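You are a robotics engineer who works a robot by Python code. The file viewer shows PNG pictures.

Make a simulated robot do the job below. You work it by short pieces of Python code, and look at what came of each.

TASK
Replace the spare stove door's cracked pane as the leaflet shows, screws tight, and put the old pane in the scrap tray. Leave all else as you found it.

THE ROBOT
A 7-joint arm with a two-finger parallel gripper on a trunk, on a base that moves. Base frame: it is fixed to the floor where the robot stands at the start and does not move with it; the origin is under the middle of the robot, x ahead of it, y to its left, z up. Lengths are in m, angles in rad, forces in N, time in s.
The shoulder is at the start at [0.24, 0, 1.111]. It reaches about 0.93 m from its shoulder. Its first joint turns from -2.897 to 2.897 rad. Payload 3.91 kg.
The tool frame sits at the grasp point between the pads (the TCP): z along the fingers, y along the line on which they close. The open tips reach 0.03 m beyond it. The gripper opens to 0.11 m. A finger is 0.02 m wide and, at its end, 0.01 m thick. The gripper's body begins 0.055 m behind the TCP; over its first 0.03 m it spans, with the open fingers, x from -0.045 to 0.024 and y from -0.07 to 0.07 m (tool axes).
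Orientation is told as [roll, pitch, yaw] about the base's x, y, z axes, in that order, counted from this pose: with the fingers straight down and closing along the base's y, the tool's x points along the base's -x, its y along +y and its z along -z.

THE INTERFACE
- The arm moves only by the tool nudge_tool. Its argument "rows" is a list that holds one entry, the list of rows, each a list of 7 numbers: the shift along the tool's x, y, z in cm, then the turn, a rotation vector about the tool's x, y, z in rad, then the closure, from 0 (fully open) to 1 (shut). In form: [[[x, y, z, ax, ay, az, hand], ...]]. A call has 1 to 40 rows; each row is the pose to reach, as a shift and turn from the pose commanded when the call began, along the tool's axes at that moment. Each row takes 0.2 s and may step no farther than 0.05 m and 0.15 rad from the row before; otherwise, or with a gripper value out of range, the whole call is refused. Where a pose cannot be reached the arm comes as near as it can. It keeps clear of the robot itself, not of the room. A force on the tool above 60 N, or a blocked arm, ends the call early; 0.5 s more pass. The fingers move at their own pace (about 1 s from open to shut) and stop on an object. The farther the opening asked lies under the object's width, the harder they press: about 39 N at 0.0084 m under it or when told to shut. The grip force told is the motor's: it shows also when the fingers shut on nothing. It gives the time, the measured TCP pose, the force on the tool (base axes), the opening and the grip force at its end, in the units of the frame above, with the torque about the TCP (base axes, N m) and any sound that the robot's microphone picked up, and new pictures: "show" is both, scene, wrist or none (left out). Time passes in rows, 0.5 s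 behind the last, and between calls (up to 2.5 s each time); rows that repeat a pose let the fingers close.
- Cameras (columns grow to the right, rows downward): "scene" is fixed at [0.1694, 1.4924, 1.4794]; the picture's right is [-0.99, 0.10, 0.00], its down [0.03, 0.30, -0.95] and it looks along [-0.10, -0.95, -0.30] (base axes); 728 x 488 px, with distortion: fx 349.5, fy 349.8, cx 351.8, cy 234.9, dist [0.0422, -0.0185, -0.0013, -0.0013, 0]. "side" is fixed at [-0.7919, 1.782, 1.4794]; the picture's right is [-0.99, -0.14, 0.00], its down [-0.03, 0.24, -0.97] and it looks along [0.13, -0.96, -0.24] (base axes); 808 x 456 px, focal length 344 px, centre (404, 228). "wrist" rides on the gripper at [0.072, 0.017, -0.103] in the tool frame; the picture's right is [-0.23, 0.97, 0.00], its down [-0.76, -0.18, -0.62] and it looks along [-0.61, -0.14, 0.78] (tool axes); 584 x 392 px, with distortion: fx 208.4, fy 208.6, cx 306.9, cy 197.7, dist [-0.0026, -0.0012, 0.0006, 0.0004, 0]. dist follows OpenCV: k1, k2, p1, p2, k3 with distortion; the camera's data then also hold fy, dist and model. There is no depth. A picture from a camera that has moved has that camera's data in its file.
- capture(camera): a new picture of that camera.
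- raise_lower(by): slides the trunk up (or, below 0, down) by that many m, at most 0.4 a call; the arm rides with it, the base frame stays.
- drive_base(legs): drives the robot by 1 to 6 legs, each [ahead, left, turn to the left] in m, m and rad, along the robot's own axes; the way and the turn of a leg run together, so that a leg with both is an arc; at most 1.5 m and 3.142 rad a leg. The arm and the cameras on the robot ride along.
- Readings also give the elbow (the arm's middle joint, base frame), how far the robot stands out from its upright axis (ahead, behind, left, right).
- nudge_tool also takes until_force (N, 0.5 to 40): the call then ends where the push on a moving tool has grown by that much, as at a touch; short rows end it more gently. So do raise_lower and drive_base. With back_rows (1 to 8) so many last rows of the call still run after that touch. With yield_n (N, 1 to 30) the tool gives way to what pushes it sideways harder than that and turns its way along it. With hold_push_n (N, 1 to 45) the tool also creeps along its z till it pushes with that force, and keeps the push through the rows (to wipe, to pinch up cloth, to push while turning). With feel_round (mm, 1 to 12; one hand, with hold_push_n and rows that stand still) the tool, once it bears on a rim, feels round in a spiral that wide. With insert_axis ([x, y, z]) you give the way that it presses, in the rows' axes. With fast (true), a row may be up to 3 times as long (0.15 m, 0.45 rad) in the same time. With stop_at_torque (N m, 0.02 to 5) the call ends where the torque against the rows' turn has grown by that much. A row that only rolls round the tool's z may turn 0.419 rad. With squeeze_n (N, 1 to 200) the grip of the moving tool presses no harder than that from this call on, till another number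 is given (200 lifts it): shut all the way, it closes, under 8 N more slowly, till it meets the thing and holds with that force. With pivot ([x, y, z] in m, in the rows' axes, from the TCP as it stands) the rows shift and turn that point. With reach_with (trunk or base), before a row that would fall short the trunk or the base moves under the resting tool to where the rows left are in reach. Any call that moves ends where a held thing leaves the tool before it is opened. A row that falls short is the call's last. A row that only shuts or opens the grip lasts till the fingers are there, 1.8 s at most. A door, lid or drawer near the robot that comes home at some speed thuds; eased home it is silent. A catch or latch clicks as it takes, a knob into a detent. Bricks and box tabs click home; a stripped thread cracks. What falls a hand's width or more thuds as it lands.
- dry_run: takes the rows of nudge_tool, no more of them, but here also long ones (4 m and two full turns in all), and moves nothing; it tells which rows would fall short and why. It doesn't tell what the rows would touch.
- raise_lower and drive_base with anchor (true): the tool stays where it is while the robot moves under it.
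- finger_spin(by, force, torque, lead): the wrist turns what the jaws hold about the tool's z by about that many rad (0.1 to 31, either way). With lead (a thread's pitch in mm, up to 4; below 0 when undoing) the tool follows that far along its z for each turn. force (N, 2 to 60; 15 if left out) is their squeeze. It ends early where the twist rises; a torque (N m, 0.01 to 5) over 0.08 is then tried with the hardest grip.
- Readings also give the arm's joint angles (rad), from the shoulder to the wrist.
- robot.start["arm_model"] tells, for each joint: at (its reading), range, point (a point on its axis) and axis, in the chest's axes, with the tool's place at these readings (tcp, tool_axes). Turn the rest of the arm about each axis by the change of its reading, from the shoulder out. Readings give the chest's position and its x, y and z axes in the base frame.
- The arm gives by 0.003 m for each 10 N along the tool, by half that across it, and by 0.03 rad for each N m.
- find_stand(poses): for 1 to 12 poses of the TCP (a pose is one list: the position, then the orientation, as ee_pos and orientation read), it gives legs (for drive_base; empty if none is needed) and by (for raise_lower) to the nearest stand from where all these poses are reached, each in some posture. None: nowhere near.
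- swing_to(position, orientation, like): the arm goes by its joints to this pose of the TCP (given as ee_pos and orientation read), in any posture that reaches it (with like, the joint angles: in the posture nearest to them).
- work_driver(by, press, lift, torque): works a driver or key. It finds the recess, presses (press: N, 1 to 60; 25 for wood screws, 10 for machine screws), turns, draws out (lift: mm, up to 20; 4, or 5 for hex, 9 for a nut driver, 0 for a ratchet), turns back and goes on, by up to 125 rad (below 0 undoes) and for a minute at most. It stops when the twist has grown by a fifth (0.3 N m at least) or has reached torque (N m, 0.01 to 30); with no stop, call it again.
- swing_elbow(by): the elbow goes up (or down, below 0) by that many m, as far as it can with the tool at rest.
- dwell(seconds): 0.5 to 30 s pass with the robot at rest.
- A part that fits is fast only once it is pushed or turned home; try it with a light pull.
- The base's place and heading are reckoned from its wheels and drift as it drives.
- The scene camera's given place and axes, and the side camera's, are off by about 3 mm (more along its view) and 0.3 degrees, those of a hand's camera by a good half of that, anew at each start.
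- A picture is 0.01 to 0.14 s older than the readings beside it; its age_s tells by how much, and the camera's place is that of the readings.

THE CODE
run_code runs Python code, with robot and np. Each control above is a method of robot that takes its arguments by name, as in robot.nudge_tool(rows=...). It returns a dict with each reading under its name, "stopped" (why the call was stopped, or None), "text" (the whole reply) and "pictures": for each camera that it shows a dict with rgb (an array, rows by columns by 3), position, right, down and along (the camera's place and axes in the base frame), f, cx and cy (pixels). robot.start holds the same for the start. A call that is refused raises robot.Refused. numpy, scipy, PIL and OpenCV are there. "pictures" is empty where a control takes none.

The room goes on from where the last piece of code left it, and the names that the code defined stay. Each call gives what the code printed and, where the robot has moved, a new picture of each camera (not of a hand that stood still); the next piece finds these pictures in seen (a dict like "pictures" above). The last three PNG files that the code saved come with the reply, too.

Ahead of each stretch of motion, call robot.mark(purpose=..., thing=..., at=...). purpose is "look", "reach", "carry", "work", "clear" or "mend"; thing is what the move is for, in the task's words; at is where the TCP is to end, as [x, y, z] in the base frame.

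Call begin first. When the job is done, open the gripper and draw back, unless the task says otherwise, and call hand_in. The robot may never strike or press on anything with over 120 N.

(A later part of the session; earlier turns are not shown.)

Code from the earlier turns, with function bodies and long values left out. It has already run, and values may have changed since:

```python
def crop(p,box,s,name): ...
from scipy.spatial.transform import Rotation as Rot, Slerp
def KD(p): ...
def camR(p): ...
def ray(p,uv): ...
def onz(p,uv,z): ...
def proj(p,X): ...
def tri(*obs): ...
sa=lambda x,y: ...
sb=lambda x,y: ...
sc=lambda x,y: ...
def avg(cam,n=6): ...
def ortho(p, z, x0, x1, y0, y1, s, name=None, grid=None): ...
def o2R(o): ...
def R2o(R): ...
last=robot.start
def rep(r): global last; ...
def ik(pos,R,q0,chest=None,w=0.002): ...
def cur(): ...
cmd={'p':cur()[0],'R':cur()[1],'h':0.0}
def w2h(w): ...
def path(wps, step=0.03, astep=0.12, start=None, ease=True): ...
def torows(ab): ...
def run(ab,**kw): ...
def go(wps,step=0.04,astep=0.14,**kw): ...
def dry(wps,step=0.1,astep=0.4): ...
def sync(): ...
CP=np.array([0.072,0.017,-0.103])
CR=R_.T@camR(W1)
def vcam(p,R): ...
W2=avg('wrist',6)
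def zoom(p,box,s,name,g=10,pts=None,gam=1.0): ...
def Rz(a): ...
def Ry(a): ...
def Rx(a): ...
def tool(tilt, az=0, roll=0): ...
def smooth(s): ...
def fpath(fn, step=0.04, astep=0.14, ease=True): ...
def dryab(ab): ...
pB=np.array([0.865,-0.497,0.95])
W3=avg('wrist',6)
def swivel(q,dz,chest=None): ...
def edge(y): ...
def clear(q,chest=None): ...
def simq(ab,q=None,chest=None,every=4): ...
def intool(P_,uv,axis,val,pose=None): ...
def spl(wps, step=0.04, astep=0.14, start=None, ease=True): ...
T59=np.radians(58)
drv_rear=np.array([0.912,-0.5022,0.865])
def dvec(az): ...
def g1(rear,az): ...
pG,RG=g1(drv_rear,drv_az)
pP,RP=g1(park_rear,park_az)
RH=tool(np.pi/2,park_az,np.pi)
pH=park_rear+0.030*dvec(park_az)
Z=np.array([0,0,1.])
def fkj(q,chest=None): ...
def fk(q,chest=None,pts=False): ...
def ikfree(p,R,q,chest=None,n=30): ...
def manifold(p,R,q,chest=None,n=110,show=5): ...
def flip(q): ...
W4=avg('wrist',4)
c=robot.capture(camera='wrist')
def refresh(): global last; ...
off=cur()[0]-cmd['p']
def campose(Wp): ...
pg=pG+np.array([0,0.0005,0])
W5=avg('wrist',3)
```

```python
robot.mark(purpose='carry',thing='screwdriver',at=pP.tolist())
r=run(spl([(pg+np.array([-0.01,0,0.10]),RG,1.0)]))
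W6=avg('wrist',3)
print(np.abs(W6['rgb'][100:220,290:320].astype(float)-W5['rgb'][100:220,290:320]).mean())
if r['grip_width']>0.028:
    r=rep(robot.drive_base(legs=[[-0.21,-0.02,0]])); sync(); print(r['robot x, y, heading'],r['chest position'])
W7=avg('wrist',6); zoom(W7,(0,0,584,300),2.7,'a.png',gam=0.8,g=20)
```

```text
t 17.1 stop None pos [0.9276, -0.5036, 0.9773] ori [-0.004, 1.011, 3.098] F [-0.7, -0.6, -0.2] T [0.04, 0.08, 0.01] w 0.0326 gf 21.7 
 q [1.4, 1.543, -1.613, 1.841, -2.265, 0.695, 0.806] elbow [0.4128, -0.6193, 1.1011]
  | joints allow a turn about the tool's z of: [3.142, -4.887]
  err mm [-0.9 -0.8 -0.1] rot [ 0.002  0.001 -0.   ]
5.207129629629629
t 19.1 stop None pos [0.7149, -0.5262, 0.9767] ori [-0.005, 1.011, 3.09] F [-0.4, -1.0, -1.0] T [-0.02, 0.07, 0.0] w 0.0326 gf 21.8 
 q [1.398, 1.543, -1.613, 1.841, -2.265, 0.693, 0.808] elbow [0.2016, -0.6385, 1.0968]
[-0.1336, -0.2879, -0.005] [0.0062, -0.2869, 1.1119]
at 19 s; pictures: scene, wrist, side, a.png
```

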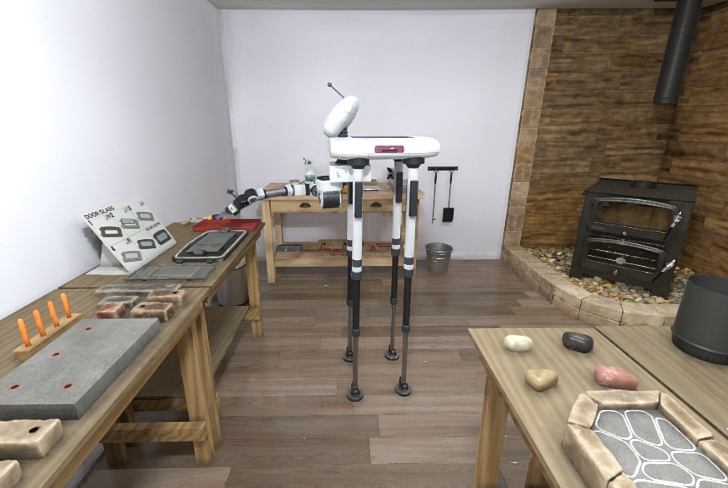

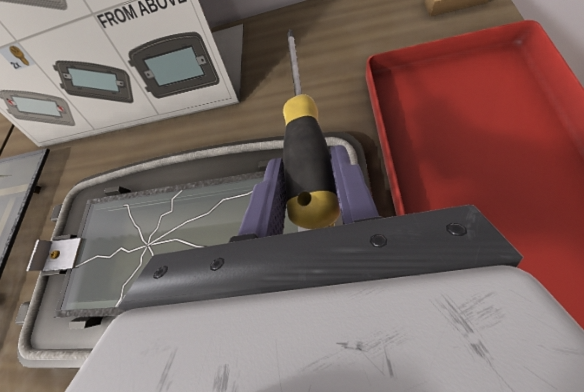

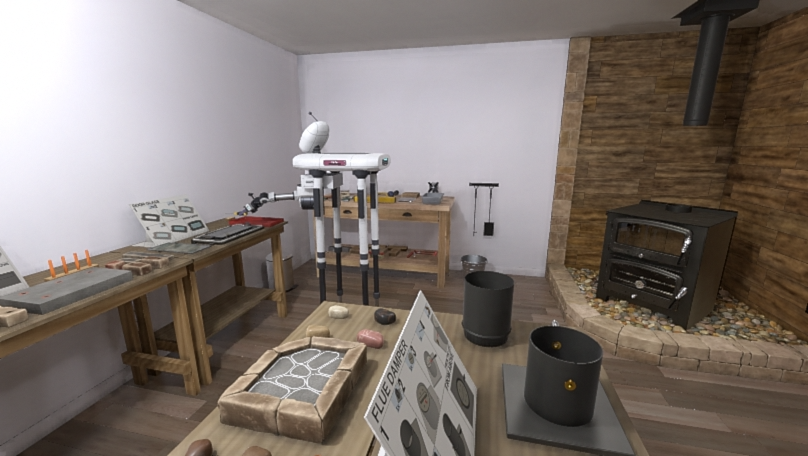

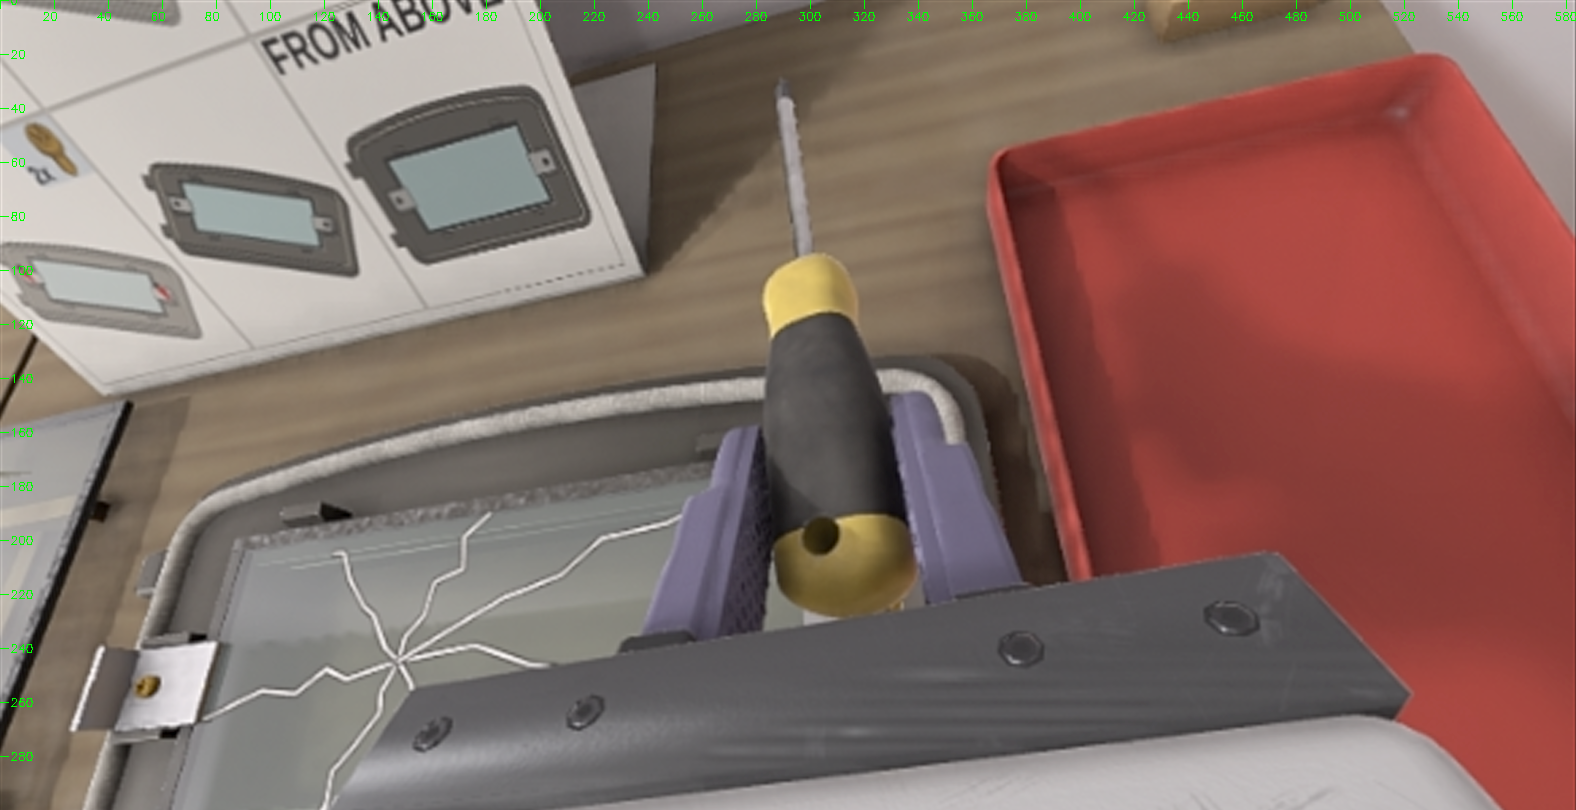

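```python
z7=zoom(W7,(0,170,160,370),6,'b.png',gam=0.7)
print('pane fl',onz(W7,(86.5,199),0.877),'leaf',onz(W7,(239,101),0.855))
a2=spl([(pP+0.09*Z,RP,None)]); q2=flip(simq(a2,every=0)); print(q2)
r=rep(robot.swing_to(position=(pP+0.09*Z).tolist(),orientation=R2o(RP).tolist(),like=q2.tolist()))
cmd['p'],cmd['R']=pP+0.09*Z,RP
W8=avg('wrist',6); z8=zoom(W8,(0,0,584,300),2.7,'a.png',gam=0.8,g=20); print((campose(W8)[0]-cmd['p'])*1000)
ortho(W8,0.865,0.5,0.9,-0.3,0.15,2500,'c.png',0.025)
```

```text
pane fl [ 0.8181 -0.1947  0.877 ] leaf [ 0.9381 -0.4274  0.855 ]
13 [ 0.42  1.39 -1.58  2.19 -2.74  1.84  1.62] 0.0 elbow [ 0.443 -0.403  1.046] clr 0.15
min clr 0.15
[ 0.4224  1.3868 -1.5791  2.1864  0.3975 -1.844  -1.5168]
Traceback (most recent call last):
  File "code23", line 5, in <module>
    r=rep(robot.swing_to(position=(pP+0.09*Z).tolist(),orientation=R2o(RP).tolist(),like=q2.tolist()))
          ~~~~~~~~~~~~~~^^^^^^^^^^^^^^^^^^^^^^^^^^^^^^^^^^^^^^^^^^^^^^^^^^^^^^^^^^^^^^^^^^^^^^^^^^^^^
Refused: it found no way there; nothing moved
at 19 s; pictures: scene, wrist, side, b.png
```

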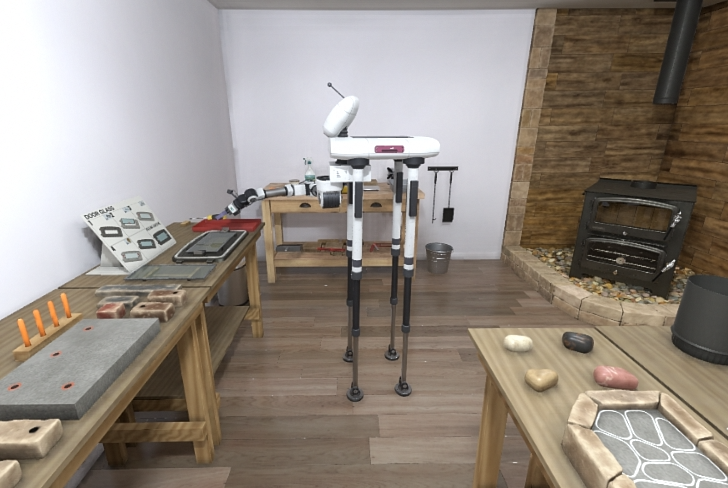

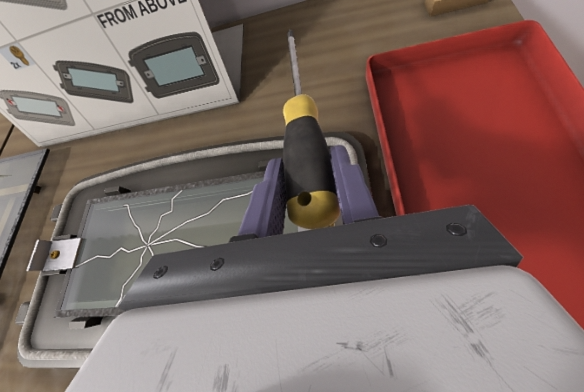

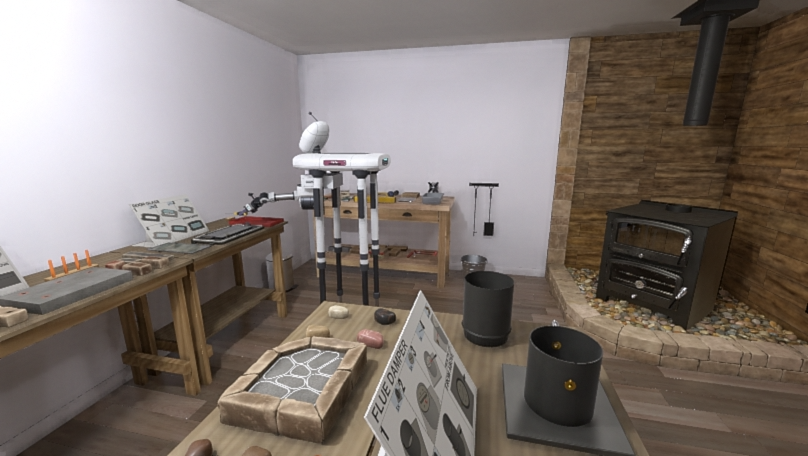

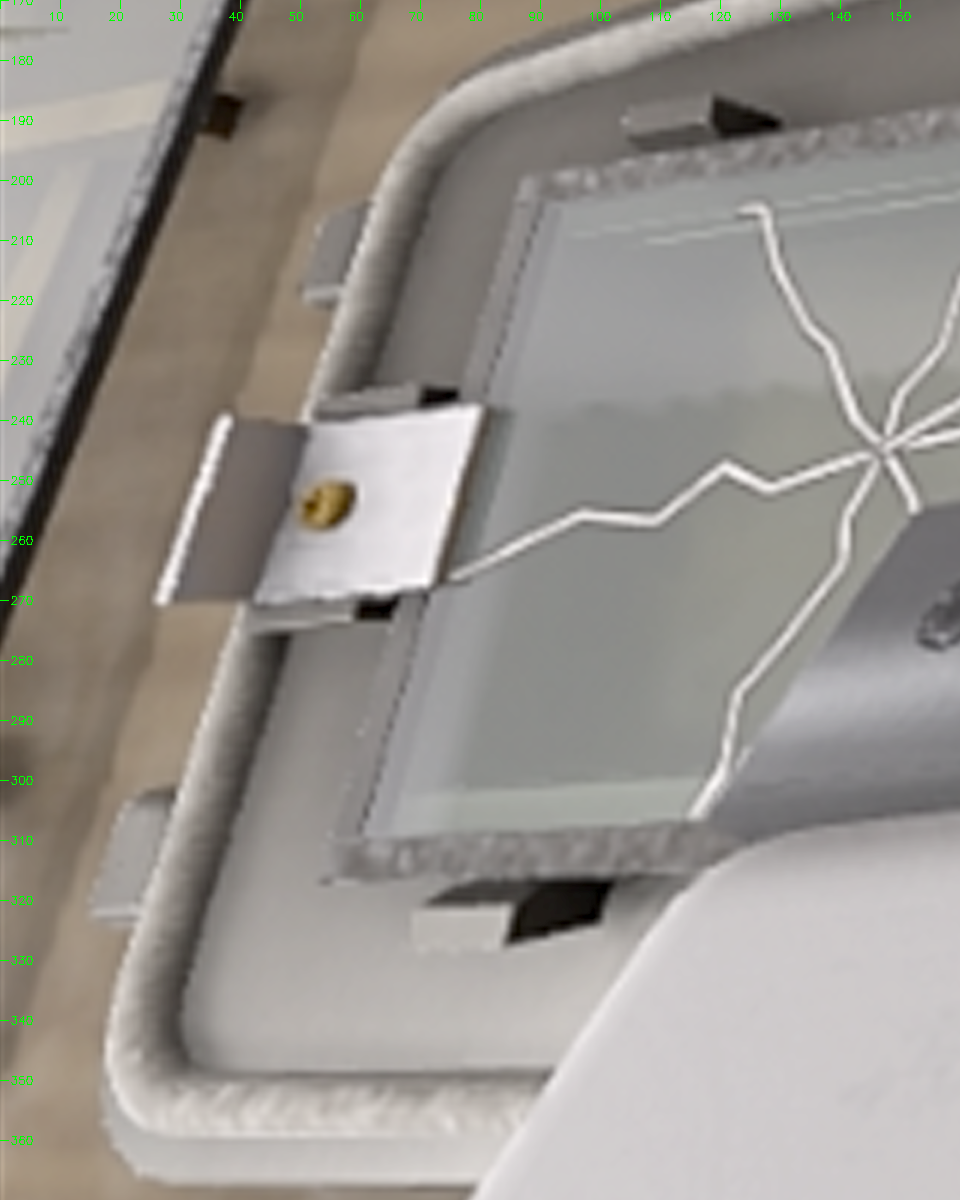

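```python
def arc(q1,q2):
    ps=np.array([fk(q1+(q2-q1)*s)[0] for s in np.linspace(0,1,21)]); a,b=ps[0],ps[-1]; u=(b-a)/np.linalg.norm(b-a)
    t=np.clip((ps-a)@u,0,np.linalg.norm(b-a)); return np.linalg.norm(ps-a-t[:,None]*u,axis=1).max().round(3),np.linalg.norm(ps-np.linspace(a,b,21),axis=1).max().round(3),ps[:,2].min().round(3)
q1=np.array(last['joint angles'])
for tp,Rt in [(pP+0.09*Z,RP),((0.64,-0.07,1.03),RP),((0.66,-0.1,1.05),RP),((0.68,-0.2,1.03),RP),((0.66,-0.1,1.03),tool(T59,0.3,np.pi)),((0.68,-0.2,1.0),tool(T59,0.3,np.pi))]:
    q2=flip(simq(spl([(tp,Rt,None)]),every=0)); print(tp,q2.round(2),arc(q1,q2))
```

```text
13 [ 0.42  1.39 -1.58  2.19 -2.74  1.84  1.62] 0.0 elbow [ 0.443 -0.403  1.046] clr 0.15
min clr 0.15
[ 0.5865 -0.0582  0.9674] [ 0.42  1.39 -1.58  2.19  0.4  -1.84 -1.52] (np.float64(0.215), np.float64(0.253), np.float64(0.967))
12 [ 0.45  1.57 -1.5   2.07 -2.55  1.71  1.58] 0.0 elbow [ 0.444 -0.416  1.113] clr 0.208
min clr 0.158
(0.64, -0.07, 1.03) [ 0.45  1.57 -1.5   2.07  0.59 -1.71 -1.57] (np.float64(0.19), np.float64(0.241), np.float64(0.978))
11 [ 0.53  1.62 -1.47  2.05 -2.5   1.63  1.53] 0.0 elbow [ 0.433 -0.442  1.132] clr 0.227
min clr 0.159
(0.66, -0.1, 1.05) [ 0.53  1.62 -1.47  2.05  0.64 -1.63 -1.61] (np.float64(0.178), np.float64(0.233), np.float64(0.978))
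9 [ 0.8   1.57 -1.5   2.12 -2.53  1.45  1.42] 0.0 elbow [ 0.38  -0.524  1.115] clr 0.216
min clr 0.159
(0.68, -0.2, 1.03) [ 0.8   1.57 -1.5   2.12  0.61 -1.45 -1.72] (np.float64(0.163), np.float64(0.216), np.float64(0.978))
11 [ 0.72  1.57 -1.5   2.13 -2.47  1.21  1.26] 0.0 elbow [ 0.399 -0.5    1.115] clr 0.215
min clr 0.158
(0.66, -0.1, 1.03) [ 0.72  1.57 -1.5   2.13  0.67 -1.21 -1.89] (np.float64(0.153), np.float64(0.198), np.float64(0.978))
9 [ 0.97  1.52 -1.55  2.13 -2.46  1.01  1.1 ] 0.0 elbow [ 0.336 -0.566  1.093] clr 0.185
min clr 0.157
(0.68, -0.2, 1.0) [ 0.97  1.52 -1.55  2.13  0.68 -1.01 -2.05] (np.float64(0.138), np.float64(0.175), np.float64(0.978))
at 19 s; pictures: none, as the robot has not moved
```

```python
tp=np.array([0.65,-0.1,1.02]);Rt=tool(T59,0.3,np.pi)
q2=flip(simq(spl([(tp,Rt,None)]),every=0)); print(arc(q1,q2))
r=rep(robot.swing_to(position=tp.tolist(),orientation=R2o(Rt).tolist(),like=q2.tolist()))
cmd['p'],cmd['R']=tp,Rt
W8a=avg('wrist',6); print((campose(W8a)[0]-cmd['p'])*1000)
if np.linalg.norm(cur()[0]-tp)<0.006 and not r['stopped']:
    r=run(spl([(pP+0.05*Z,RP,None)]))
W8=avg('wrist',6); z8=zoom(W8,(0,0,584,300),2.7,'a.png',gam=0.8,g=20); print((campose(W8)[0]-cmd['p'])*1000)
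zoom(W8a,(0,0,584,300),2.7,'b.png',gam=0.8,g=20)
ortho(W8,0.865,0.5,0.9,-0.3,0.15,2500,'c.png',0.025)
```

```text
11 [ 0.72  1.55 -1.51  2.16 -2.5   1.23  1.27] 0.0 elbow [ 0.398 -0.502  1.106] clr 0.207
min clr 0.158
(np.float64(0.157), np.float64(0.2), np.float64(0.978))
Traceback (most recent call last):
  File "code25", line 4, in <module>
    r=rep(robot.swing_to(position=tp.tolist(),orientation=R2o(Rt).tolist(),like=q2.tolist()))
          ~~~~~~~~~~~~~~^^^^^^^^^^^^^^^^^^^^^^^^^^^^^^^^^^^^^^^^^^^^^^^^^^^^^^^^^^^^^^^^^^^^
Refused: it found no way there; nothing moved
at 19 s; pictures: scene, wrist, side
```

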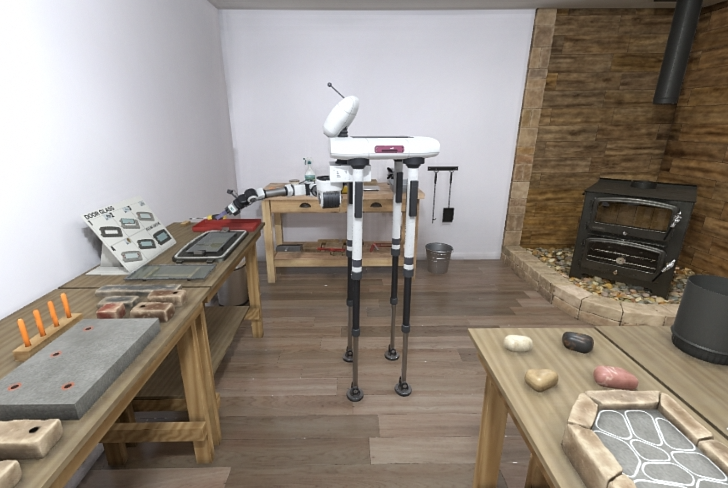

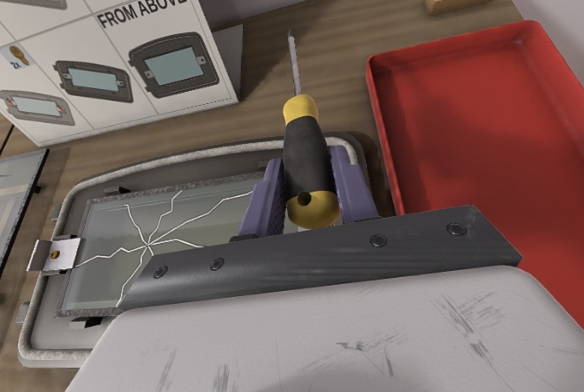

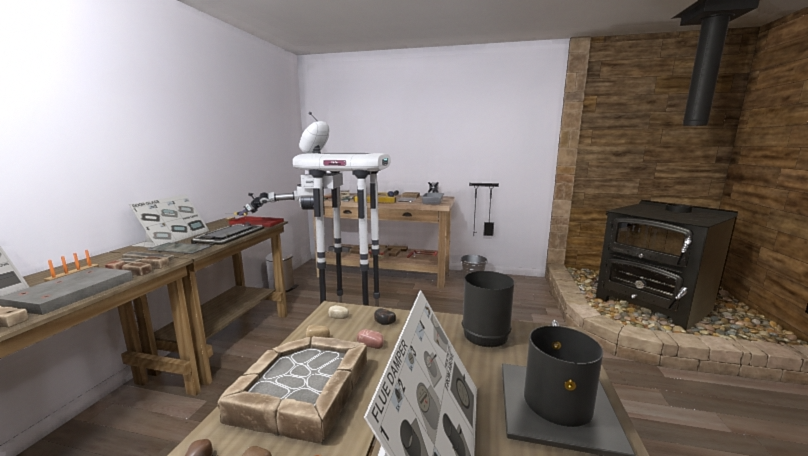

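```python
ok=False
for tp,Rt in [((0.67,-0.15,1.0),tool(T59,0.5,np.pi)),((0.68,-0.2,1.0),tool(T59,0.65,np.pi)),((0.70,-0.3,1.02),tool(T59+0.1,0.6,np.pi))]:
    tp=np.array(tp); q2=flip(simq(spl([(tp,Rt,None)]),every=0)); print(arc(q1,q2))
    try:
        r=rep(robot.swing_to(position=tp.tolist(),orientation=R2o(Rt).tolist(),like=q2.tolist())); ok=True; break
    except robot.Refused as e: print(e)
if ok:
    cmd['p'],cmd['R']=tp,Rt
    W8a=avg('wrist',6); print((campose(W8a)[0]-cmd['p'])*1000)
    zoom(W8a,(0,0,584,300),2.7,'b.png',gam=0.8,g=20)
    simq(spl([(pP+0.05*Z,RP,None),(pP,RP,None),(pH,RH,None)]))
```

```text
10 [ 0.92  1.53 -1.56  2.12 -2.37  0.88  0.97] 0.0 elbow [ 0.351 -0.554  1.099] clr 0.185
min clr 0.157
(np.float64(0.129), np.float64(0.163), np.float64(0.978))
it found no way there; nothing moved
9 [ 1.05  1.63 -1.61  2.04 -2.06  0.58  0.63] 0.0 elbow [ 0.312 -0.584  1.131] clr 0.18
min clr 0.157
(np.float64(0.103), np.float64(0.133), np.float64(0.977))
it found no way there; nothing moved
6 [ 1.23  1.68 -1.65  1.97 -1.81  0.37  0.35] 0.0 elbow [ 0.257 -0.615  1.148] clr 0.181
min clr 0.158
(np.float64(0.071), np.float64(0.113), np.float64(0.974))
it found no way there; nothing moved
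at 19 s; pictures: scene, wrist, side
```

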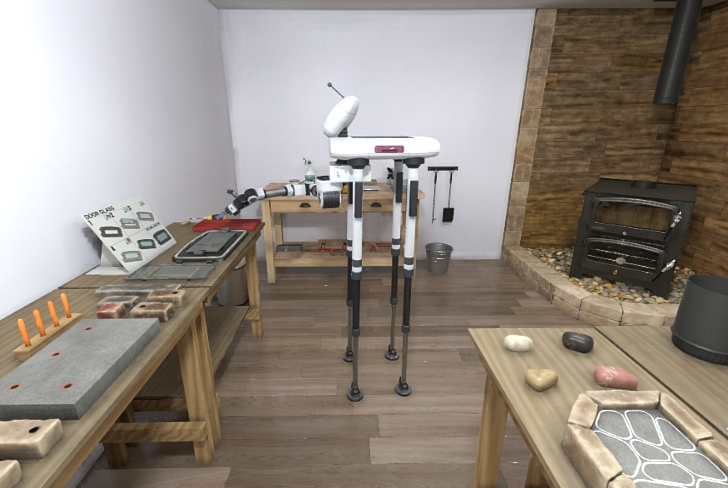

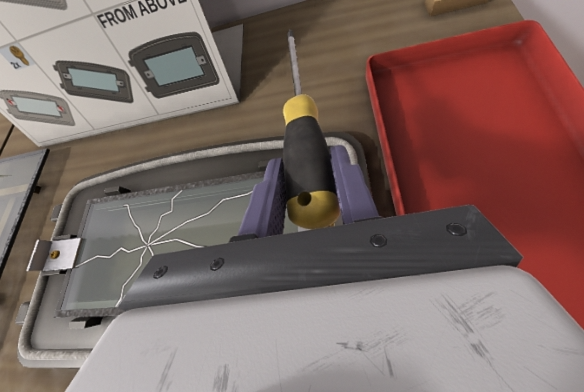

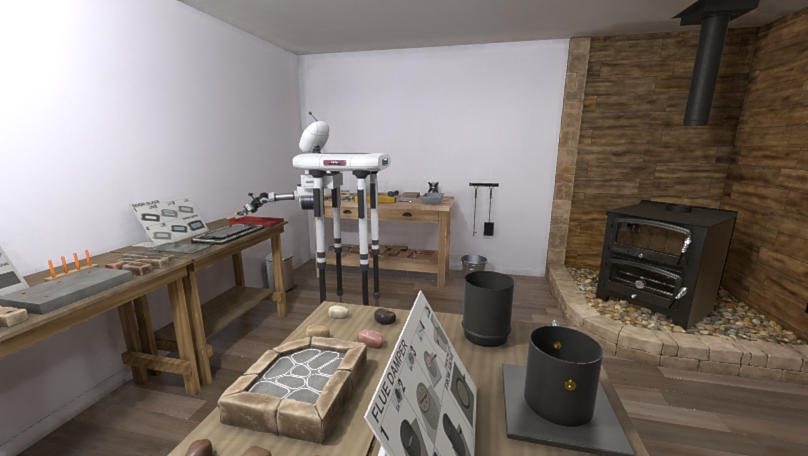

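```python
a2=spl([(pP+0.09*Z,RP,None),(pP,RP,None),(pH,RH,None)]); dryab(a2); simq(a2)
print('--- through straight wrist')
tp=np.array([0.66,-0.12,0.99]);Rt=tool(T59,0.45,np.pi)
q2=flip(simq(spl([(tp,Rt,None)]),every=0))
pa,Ra=fk(q1); dp=cmd['p']-pa
def fn(s):
    p,R=fk(q1+(q2-q1)*s); return p+dp*(1-s),R,1.0
b1=fpath(fn); b2=spl([(pP+0.05*Z,RP,None),(pP,RP,None),(pH,RH,None)],start=b1[-1])
simq(b1+b2,every=2); dryab(b1+b2)
r=robot.dry_run(rows=[torows(b1+b2)]); print(r)
```

```text
20 rows: every row is in reach
0 [ 1.39  1.53 -1.61  1.89 -2.32  0.74  0.86] 0.0 elbow [ 0.201 -0.636  1.095] clr 0.156
4 [ 1.24  1.45 -1.59  2.18 -2.58  1.11  1.18] 0.0 elbow [ 0.252 -0.616  1.069] clr 0.165
8 [ 0.89  1.43 -1.59  2.29 -2.7   1.51  1.44] 0.0 elbow [ 0.355 -0.545  1.059] clr 0.182
12 [ 0.43  1.4  -1.58  2.19 -2.73  1.84  1.63] 0.0 elbow [ 0.443 -0.405  1.05 ] clr 0.154
16 [ 0.23  1.66 -2.13  2.11 -2.86  1.74  2.21] 0.0 elbow [ 0.463 -0.344  1.125] clr 0.141
19 [-0.09  1.78 -2.52  2.01 -2.86  1.92  2.6 ] 0.0 elbow [ 0.461 -0.236  1.161] clr 0.13
min clr 0.122
--- through straight wrist
11 [ 0.83  1.49 -1.56  2.14 -2.49  1.    1.09] 0.0 elbow [ 0.371 -0.532  1.084] clr 0.18
min clr 0.156
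0 [ 1.39  1.55 -1.62  1.84 -2.21  0.65  0.76] 0.0 elbow [ 0.204 -0.636  1.103] clr 0.156
2 [ 1.34  1.58 -1.64  1.87 -1.97  0.48  0.54] 0.0 elbow [ 0.22  -0.631  1.111] clr 0.157
4 [ 1.29  1.54 -1.61  1.89 -1.7   0.36  0.26] 0.0 elbow [ 0.236 -0.625  1.101] clr 0.157
6 [ 1.23  1.41 -1.52  1.93 -1.52  0.31 -0.  ] 0.0 elbow [ 0.255 -0.613  1.057] clr 0.156
8 [ 1.13  1.25 -1.41  1.97 -1.75  0.23  0.13] 0.0 elbow [ 0.281 -0.585  1.003] clr 0.145
10 [ 0.83  0.83 -1.06  2.04 -2.54  0.59  0.53] 0.0 elbow [ 0.314 -0.474  0.882] clr 0.102
12 [ 0.75  0.82 -1.07  2.09 -2.74  0.92  0.64] 0.0 elbow [ 0.328 -0.454  0.879] clr 0.103
14 [ 0.73  0.88 -1.15  2.12 -2.7   1.18  0.62] 0.0 elbow [ 0.34  -0.457  0.894] clr 0.106
16 [ 0.72  0.93 -1.2   2.14 -2.6   1.33  0.58] 0.0 elbow [ 0.349 -0.461  0.907] clr 0.108
18 [ 0.61  0.91 -1.27  2.23 -2.86  1.56  0.84] 0.0 elbow [ 0.364 -0.428  0.9  ] clr 0.114
20 [ 0.49  1.26 -1.59  2.21 -2.86  1.75  1.49] 0.0 elbow [ 0.424 -0.42   1.002] clr 0.128
22 [ 0.42  1.35 -1.8   2.13 -2.86  1.74  1.77] 0.0 elbow [ 0.438 -0.403  1.027] clr 0.121
24 [ 0.21  1.68 -2.16  2.11 -2.86  1.74  2.25] 0.0 elbow [ 0.464 -0.336  1.132] clr 0.141
26 [-0.04  1.78 -2.46  2.03 -2.86  1.88  2.55] 0.0 elbow [ 0.463 -0.253  1.162] clr 0.134
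27 [-0.09  1.78 -2.52  2.01 -2.86  1.92  2.6 ] 0.0 elbow [ 0.461 -0.236  1.161] clr 0.13
min clr 0.101
28 rows: every row is in reach
{'stopped': None, 'text': 'every row is in reach', 'every row is in reach': '', 'pictures': {}}
at 19 s; pictures: scene, wrist, side
```

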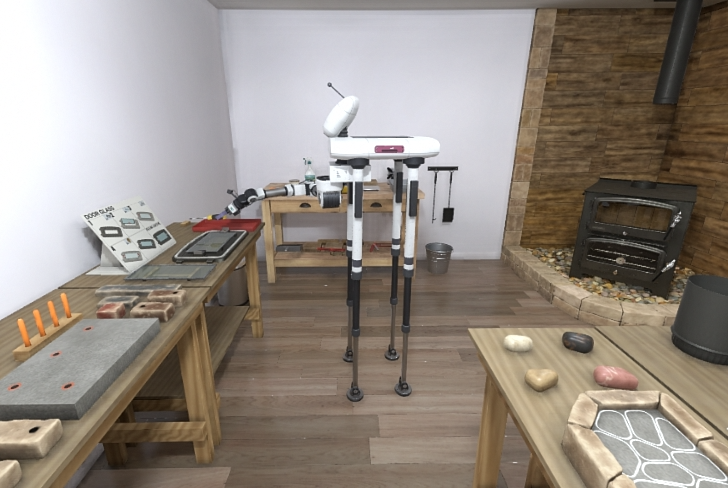

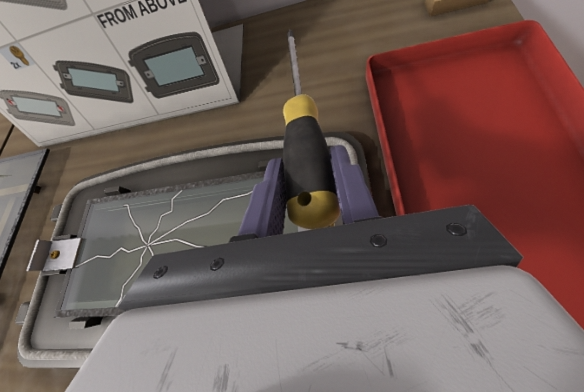

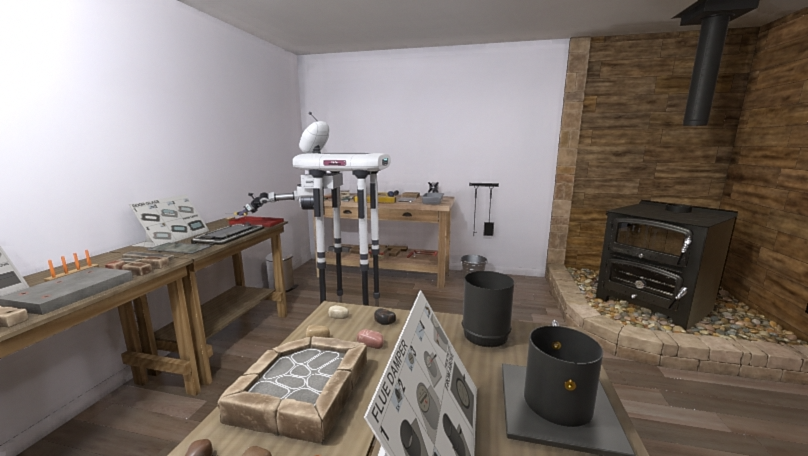

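```python
r=run(spl([((0.60,-0.13,0.965),RP,None),(pP+0.045*Z,RP,None)]))
W8=avg('wrist',6); z8=zoom(W8,(0,0,584,300),2.7,'a.png',gam=0.8,g=20); print((campose(W8)[0]-cmd['p'])*1000)
z8b=zoom(W8,(360,0,584,200),6,'b.png',gam=0.7)
ortho(W8,0.865,0.5,0.9,-0.3,0.15,2500,'c.png',0.025)
```

```text
t 22.8 stop None pos [0.584, -0.0591, 0.9209] ori [-0.002, 1.009, 3.06] F [0.5, 0.0, -1.0] T [0.01, 0.08, -0.01] w 0.0326 gf 21.6 
 q [0.41, 1.489, -1.763, 2.169, -2.719, 1.74, 1.817] elbow [0.4499, -0.4032, 1.0788]
  | joints allow a turn about the tool's z of: [1.396, -5.411]
  err mm [-2.5 -0.9 -1.5] rot [0.001 0.003 0.002]
[-4.7753  0.1642 -1.0307]
at 23 s; pictures: scene, wrist, side, a.png, b.png, c.png
```

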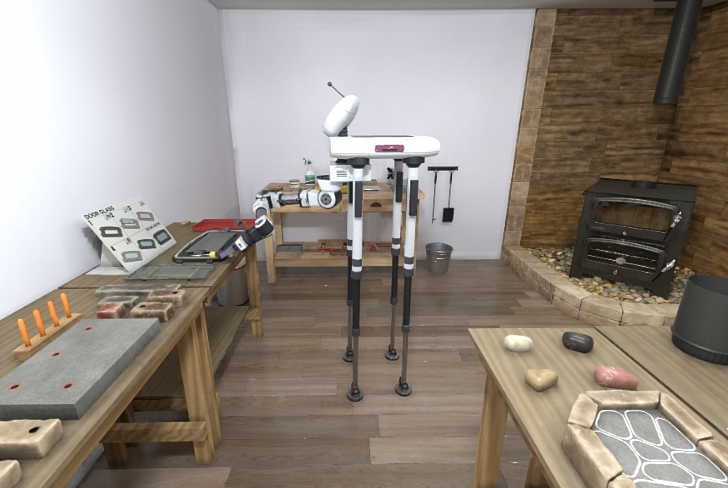

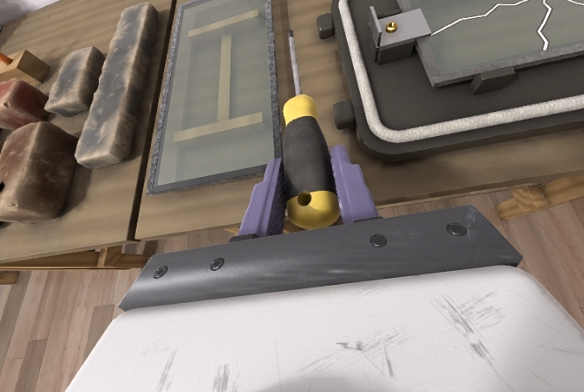

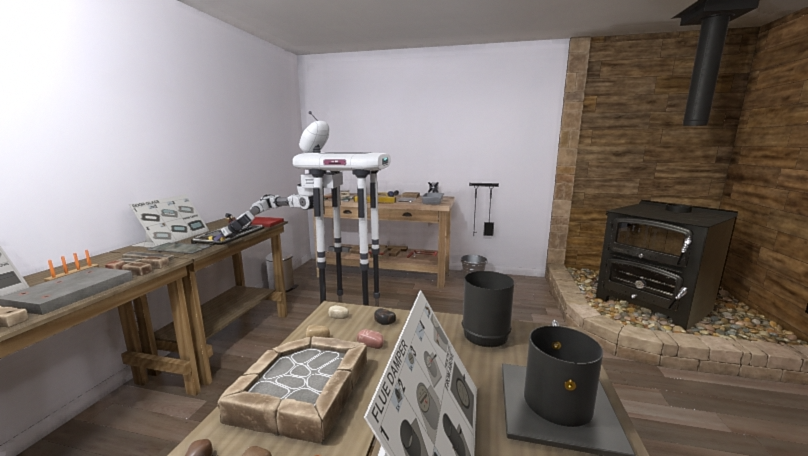

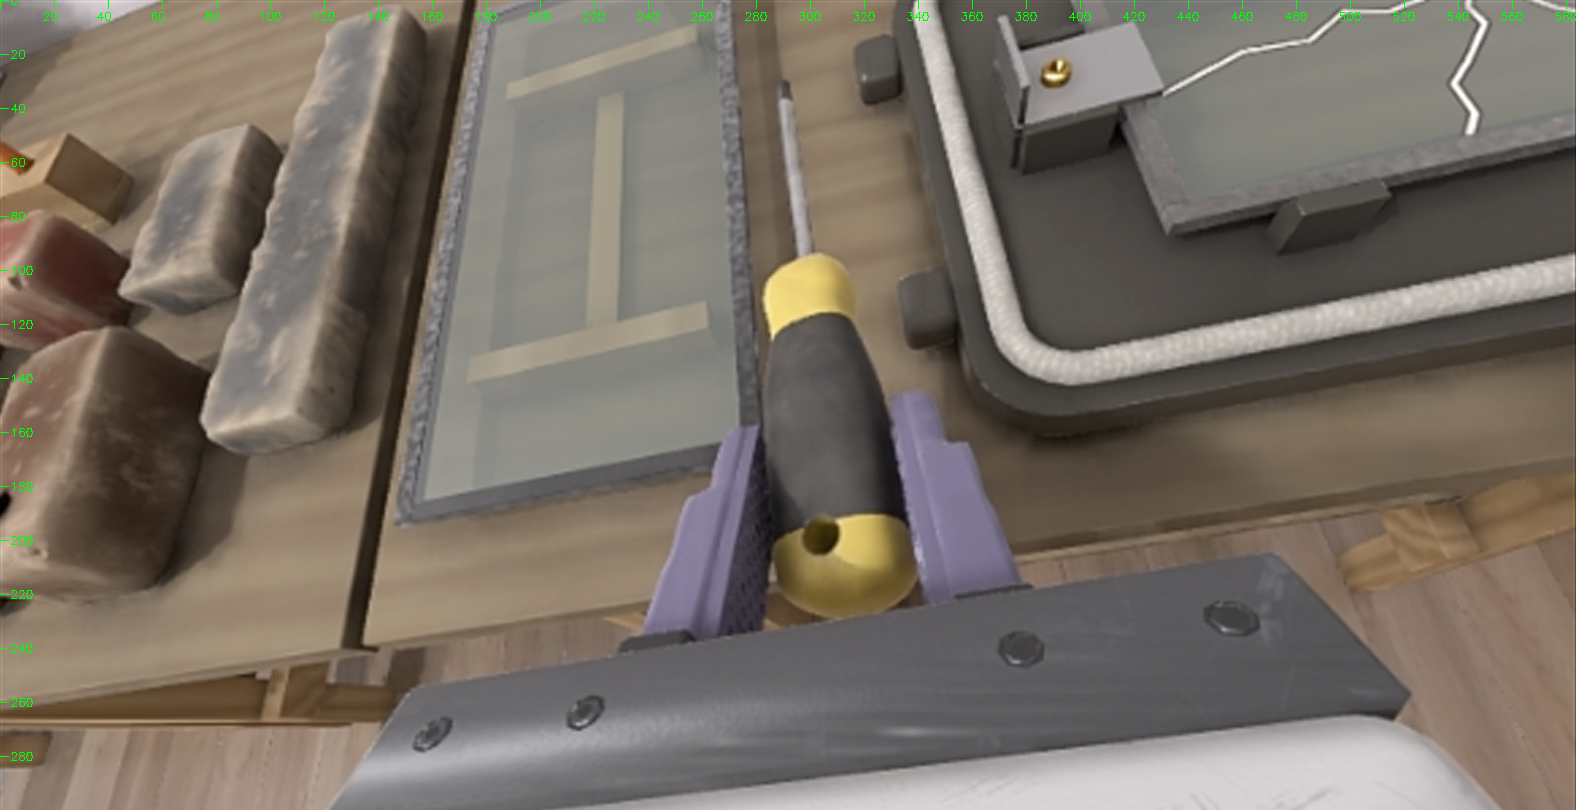

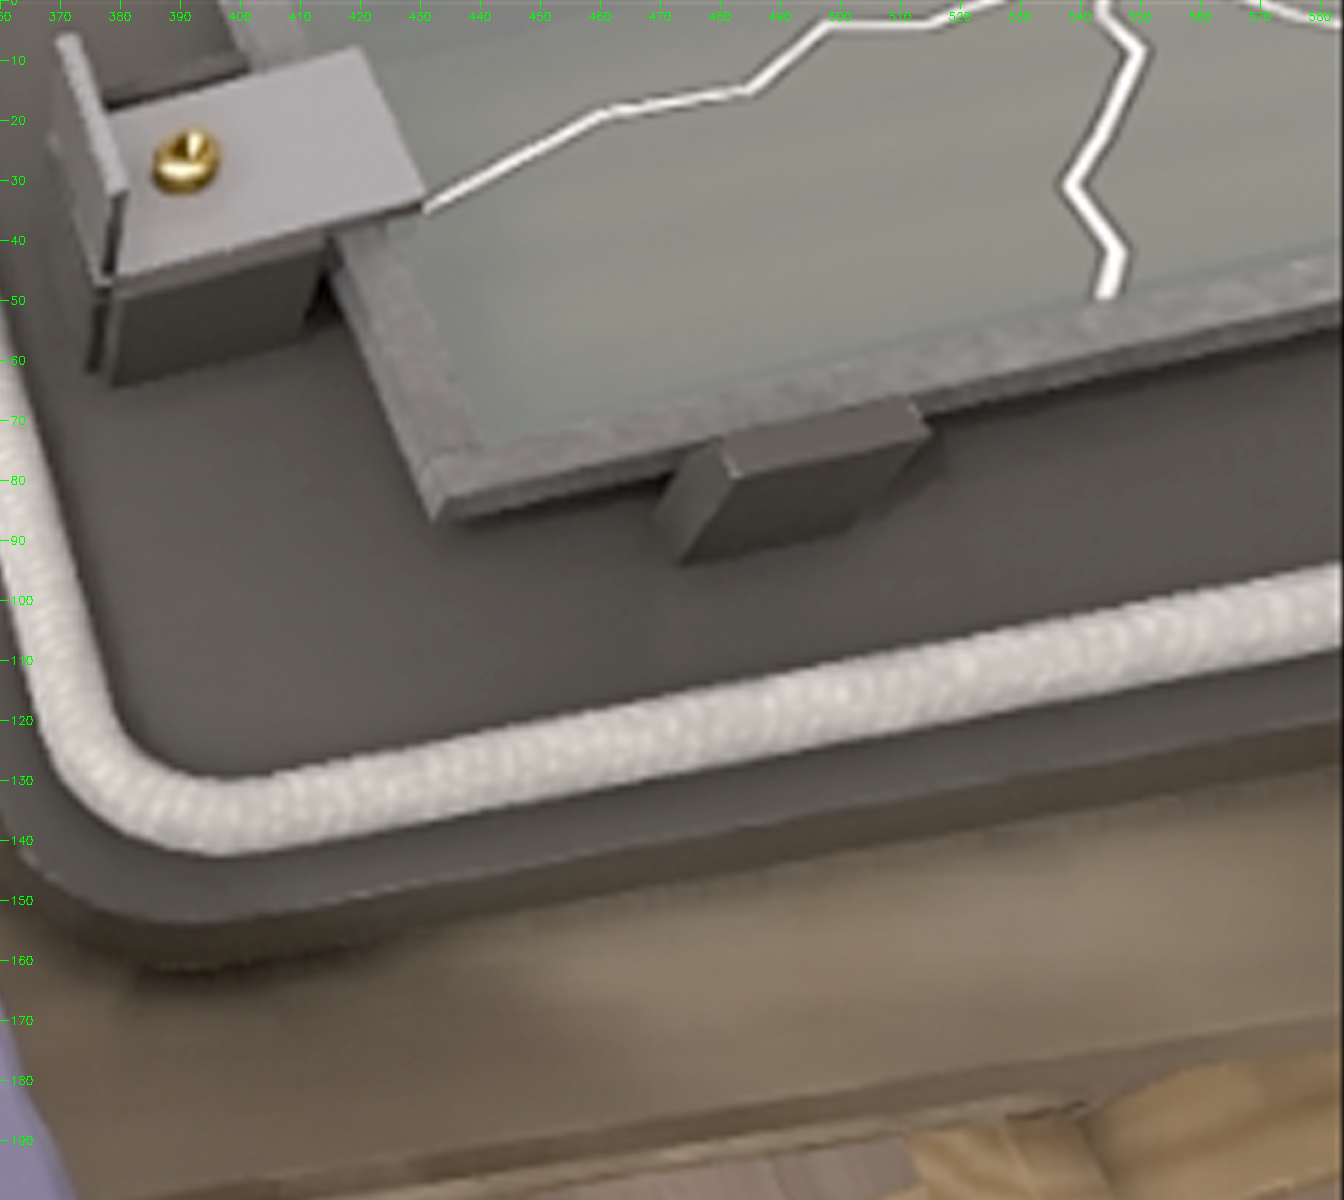

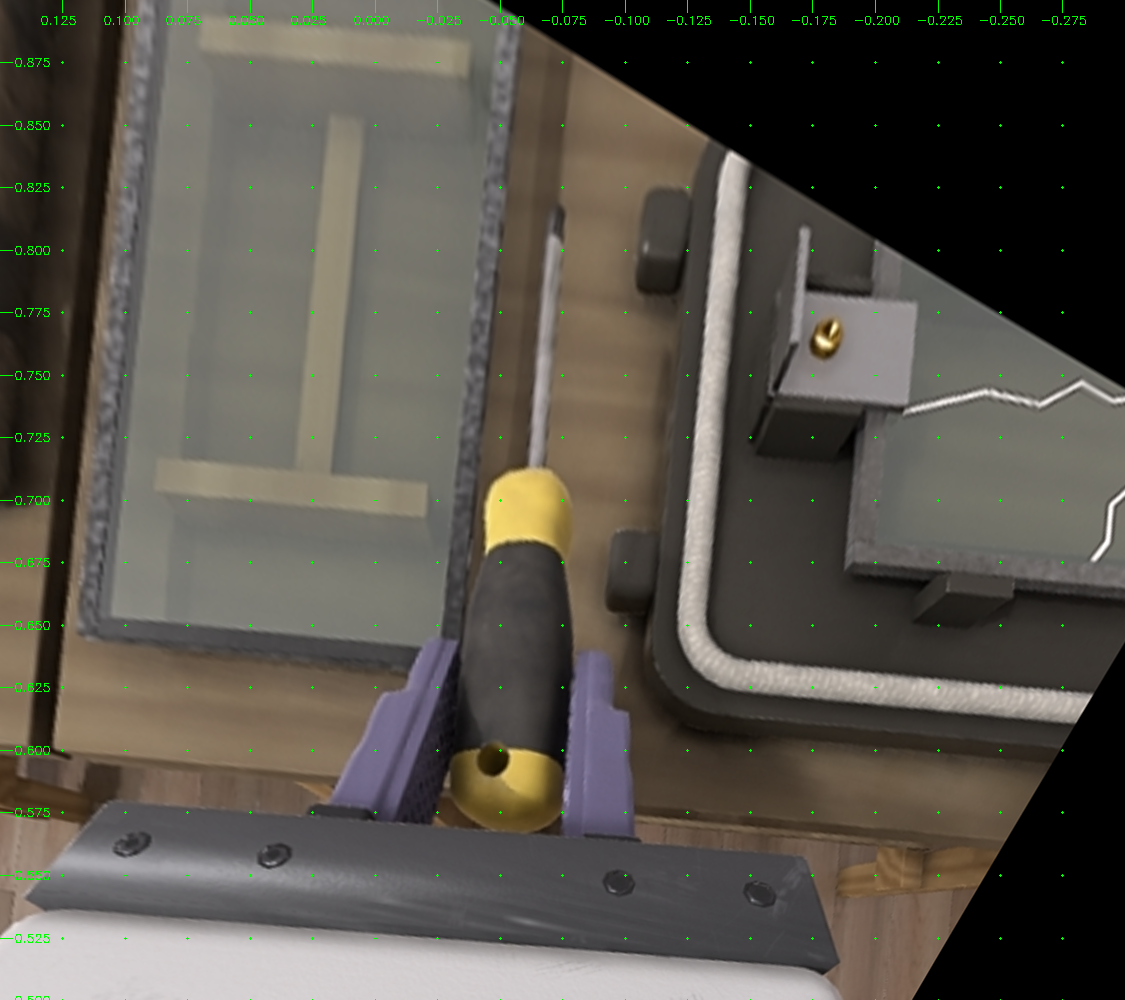

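```python
def vert(P_,uv,xy):
    o,d=ray(P_,uv); t=((np.array(xy)-o[:2])@d[:2])/(d[:2]@d[:2]); return o+t*d
A={}
for nm,a,b in [('pane nl',z7(322,878),z8b(440,498)),('clip near in',z7(430,584),z8b(427,200)),('clip far in',z7(482,404),z8b(358,47)),('tab near top',z7(162,604),z8b(119,192)),('tab far top',z7(226,415),z8b(67,34)),('screw',z7(322,504),z8b(189,148)),('lug top out r',z7(507,945),z8b(931,431)),('lug top out l',z7(410,950),z8b(735,477)),('rib top r',z7(355,620),z8b(325,245))]:
    A[nm]=tri((W7,a),(W8,b)); print(nm,A[nm])
print('lug bottom',vert(W8,z8b(680,565),A['lug top out l'][0][:2]))
print('pane bottom',vert(W8,z8b(435,523),A['pane nl'][0][:2]))
print('rib bottom',vert(W8,z8b(303,330),A['rib top r'][0][:2]))
r=run(path([(pP+np.array([0.002,-0.002,0.008]),RP,None,0.02)]))
r=run(path([(pP+np.array([0.002,-0.002,-0.003]),RP,None,0.002)]),until_force=2.5)
```

```text
pane nl (array([ 0.6678, -0.1826,  0.8762]), [array([0.6, 0.8]), array([-0.6, -1.2])])
clip near in (array([ 0.7215, -0.2008,  0.8797]), [array([0.9, 0.8]), array([-0.5, -1.5])])
clip far in (array([ 0.7592, -0.2045,  0.8799]), [array([0.8, 0.6]), array([-0.3, -1.2])])
tab near top (array([ 0.7259, -0.1517,  0.8938]), [array([0.8, 0.5]), array([-0.4, -1.2])])
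tab far top (array([ 0.7645, -0.1556,  0.894 ]), [array([0.9, 0.5]), array([-0.4, -1.3])])
screw (array([ 0.7438, -0.1705,  0.8834]), [array([0.5, 0.3]), array([-0.2, -0.8])])
lug top out r (array([ 0.6507, -0.2386,  0.8807]), [array([0.3, 0.6]), array([-0.5, -0.8])])
lug top out l (array([ 0.6526, -0.2148,  0.8803]), [array([0.3, 0.5]), array([-0.4, -0.7])])
rib top r (array([ 0.7174, -0.1833,  0.8807]), [array([0.7, 0.5]), array([-0.4, -1. ])])
lug bottom [ 0.6516 -0.2156  0.8645]
pane bottom [ 0.6667 -0.1839  0.8707]
rib bottom [ 0.717  -0.184   0.8654]
t 23.7 stop None pos [0.5852, -0.0609, 0.8848] ori [-0.004, 1.009, 3.06] F [-0.2, -0.5, -0.7] T [-0.01, 0.06, 0.0] w 0.0326 gf 21.5 
 q [0.374, 1.543, -1.913, 2.131, -2.733, 1.658, 1.958] elbow [0.452, -0.3937, 1.101]
  | joints allow a turn about the tool's z of: [1.222, -5.411]
  err mm [-3.3 -0.7 -0.6] rot [0.002 0.003 0.004]
t 25.4 stop stopped in row 6: the force on the tool changed by as much as was asked; the commanded pose now lies on the row's line, as far along as the tool got pos [0.5863, -0.0617, 0.8769] ori [-0.005, 1.012, 3.059] F [0.1, -0.2, 0.8] T [-0.02, -0.04, -0.02] w 0.0326 gf 22.4 
 q [0.321, 1.662, -1.991, 2.128, -2.66, 1.604, 2.08] elbow [0.457, -0.3731, 1.1324]
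  | joints allow a turn about the tool's z of: [1.222, -5.585]
  | stopped in row 6: the force on the tool changed by as much as was asked; the commanded pose now lies on the row's line, as far along as the tool got
  err mm [0. 0. 0.] rot [0. 0. 0.]
at 25 s; pictures: scene, wrist, side
```

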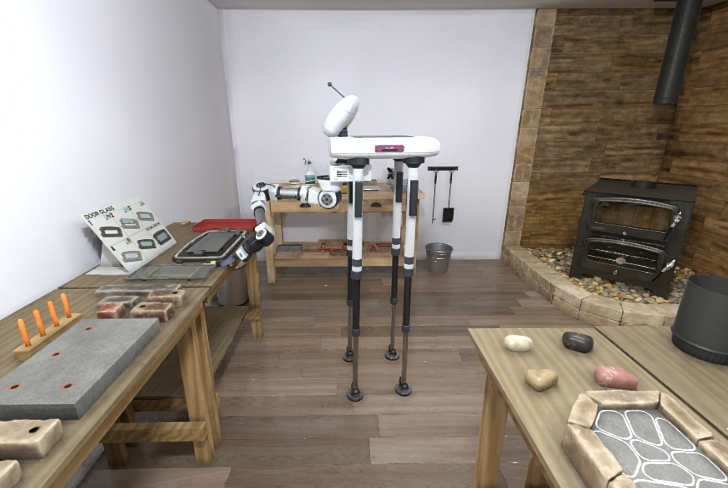

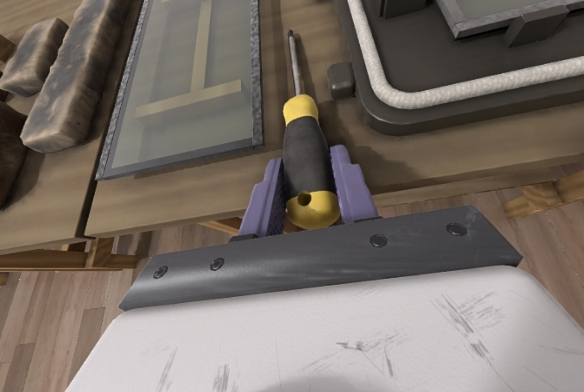

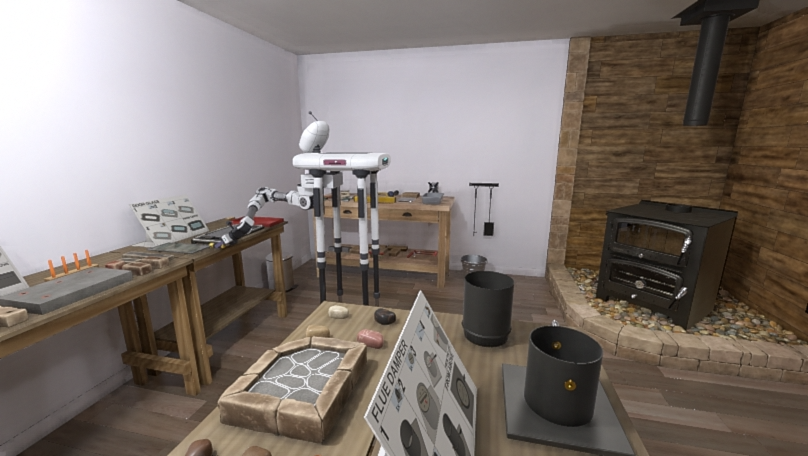

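```python
W9=avg('wrist',6)
def run(ab,quiet=False,**kw):
    st=(cmd['p'].copy(),cmd['R'].copy(),cmd['h'])
    r=robot.nudge_tool(rows=[torows(ab)],**kw); rep(r)
    if r['stopped'] and "row's line" in r['stopped']:
        best=None; L=[st]+list(ab); pm,Rm=cur()
        for a,b in zip(L,L[1:]):
            rv=Rot.from_matrix(a[1].T@b[1]).as_rotvec()
            for s in np.linspace(0,1,21):
                p=a[0]+(b[0]-a[0])*s;R=a[1]@Rot.from_rotvec(rv*s).as_matrix()
                d=np.sum((p-pm)**2)+0.02*np.sum(Rot.from_matrix(R.T@Rm).as_rotvec()**2)
                if best is None or d<best[0]: best=(d,p,R,b[2])
        cmd['p'],cmd['R'],cmd['h']=best[1:]
    elif r['stopped'] or any(k in kw for k in('yield_n','hold_push_n')):
        cmd['p'],cmd['R']=cur(); cmd['h']=ab[-1][2]
    else:
        cmd['p'],cmd['R'],cmd['h']=np.array(ab[-1][0],float),ab[-1][1],ab[-1][2]
    print('  cmd',cmd['p'],'err mm',((cur()[0]-cmd['p'])*1000).round(1),'rot',Rot.from_matrix(cur()[1]@cmd['R'].T).as_rotvec().round(3))
    return r
cmd['p']=np.array([pP[0]+0.002,pP[1]-0.002,0.877]); cmd['R']=RP
pPark1=cmd['p'].copy()
pH=np.array([0.593,-0.061,0.8665]); ho=w2h(0.046)
robot.mark(purpose='reach',thing='screwdriver',at=pH.tolist())
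ab=[(cmd['p'],RP,ho)]+spl([(pH,RH,ho)],astep=0.1)
dryab(ab)
r=run(ab)
W10=avg('wrist',6); z10=zoom(W10,(180,0,460,260),4,'a.png',gam=0.8); print((campose(W10)[0]-cmd['p'])*1000)
zoom(avg('scene',4),(180,200,280,290),10,'b.png')
```

```text
8 rows: every row is in reach
t 27.9 stop None pos [0.5916, -0.0617, 0.8644] ori [-0.39, 1.569, 2.67] F [0.7, 0.0, 0.6] T [0.02, -0.01, 0.05] w 0.0458 gf 0.2 
 q [-0.096, 1.778, -2.524, 1.997, -2.864, 1.913, 2.611] elbow [0.4595, -0.2367, 1.1638]
  | joints allow a turn about the tool's z of: [0.349, -5.585]
  cmd [ 0.593  -0.061   0.8665] err mm [-1.4 -0.7 -2.1] rot [0.001 0.002 0.   ]
[-2.4139  0.4268 -0.9168]
at 28 s; pictures: scene, wrist, side, a.png, b.png
```

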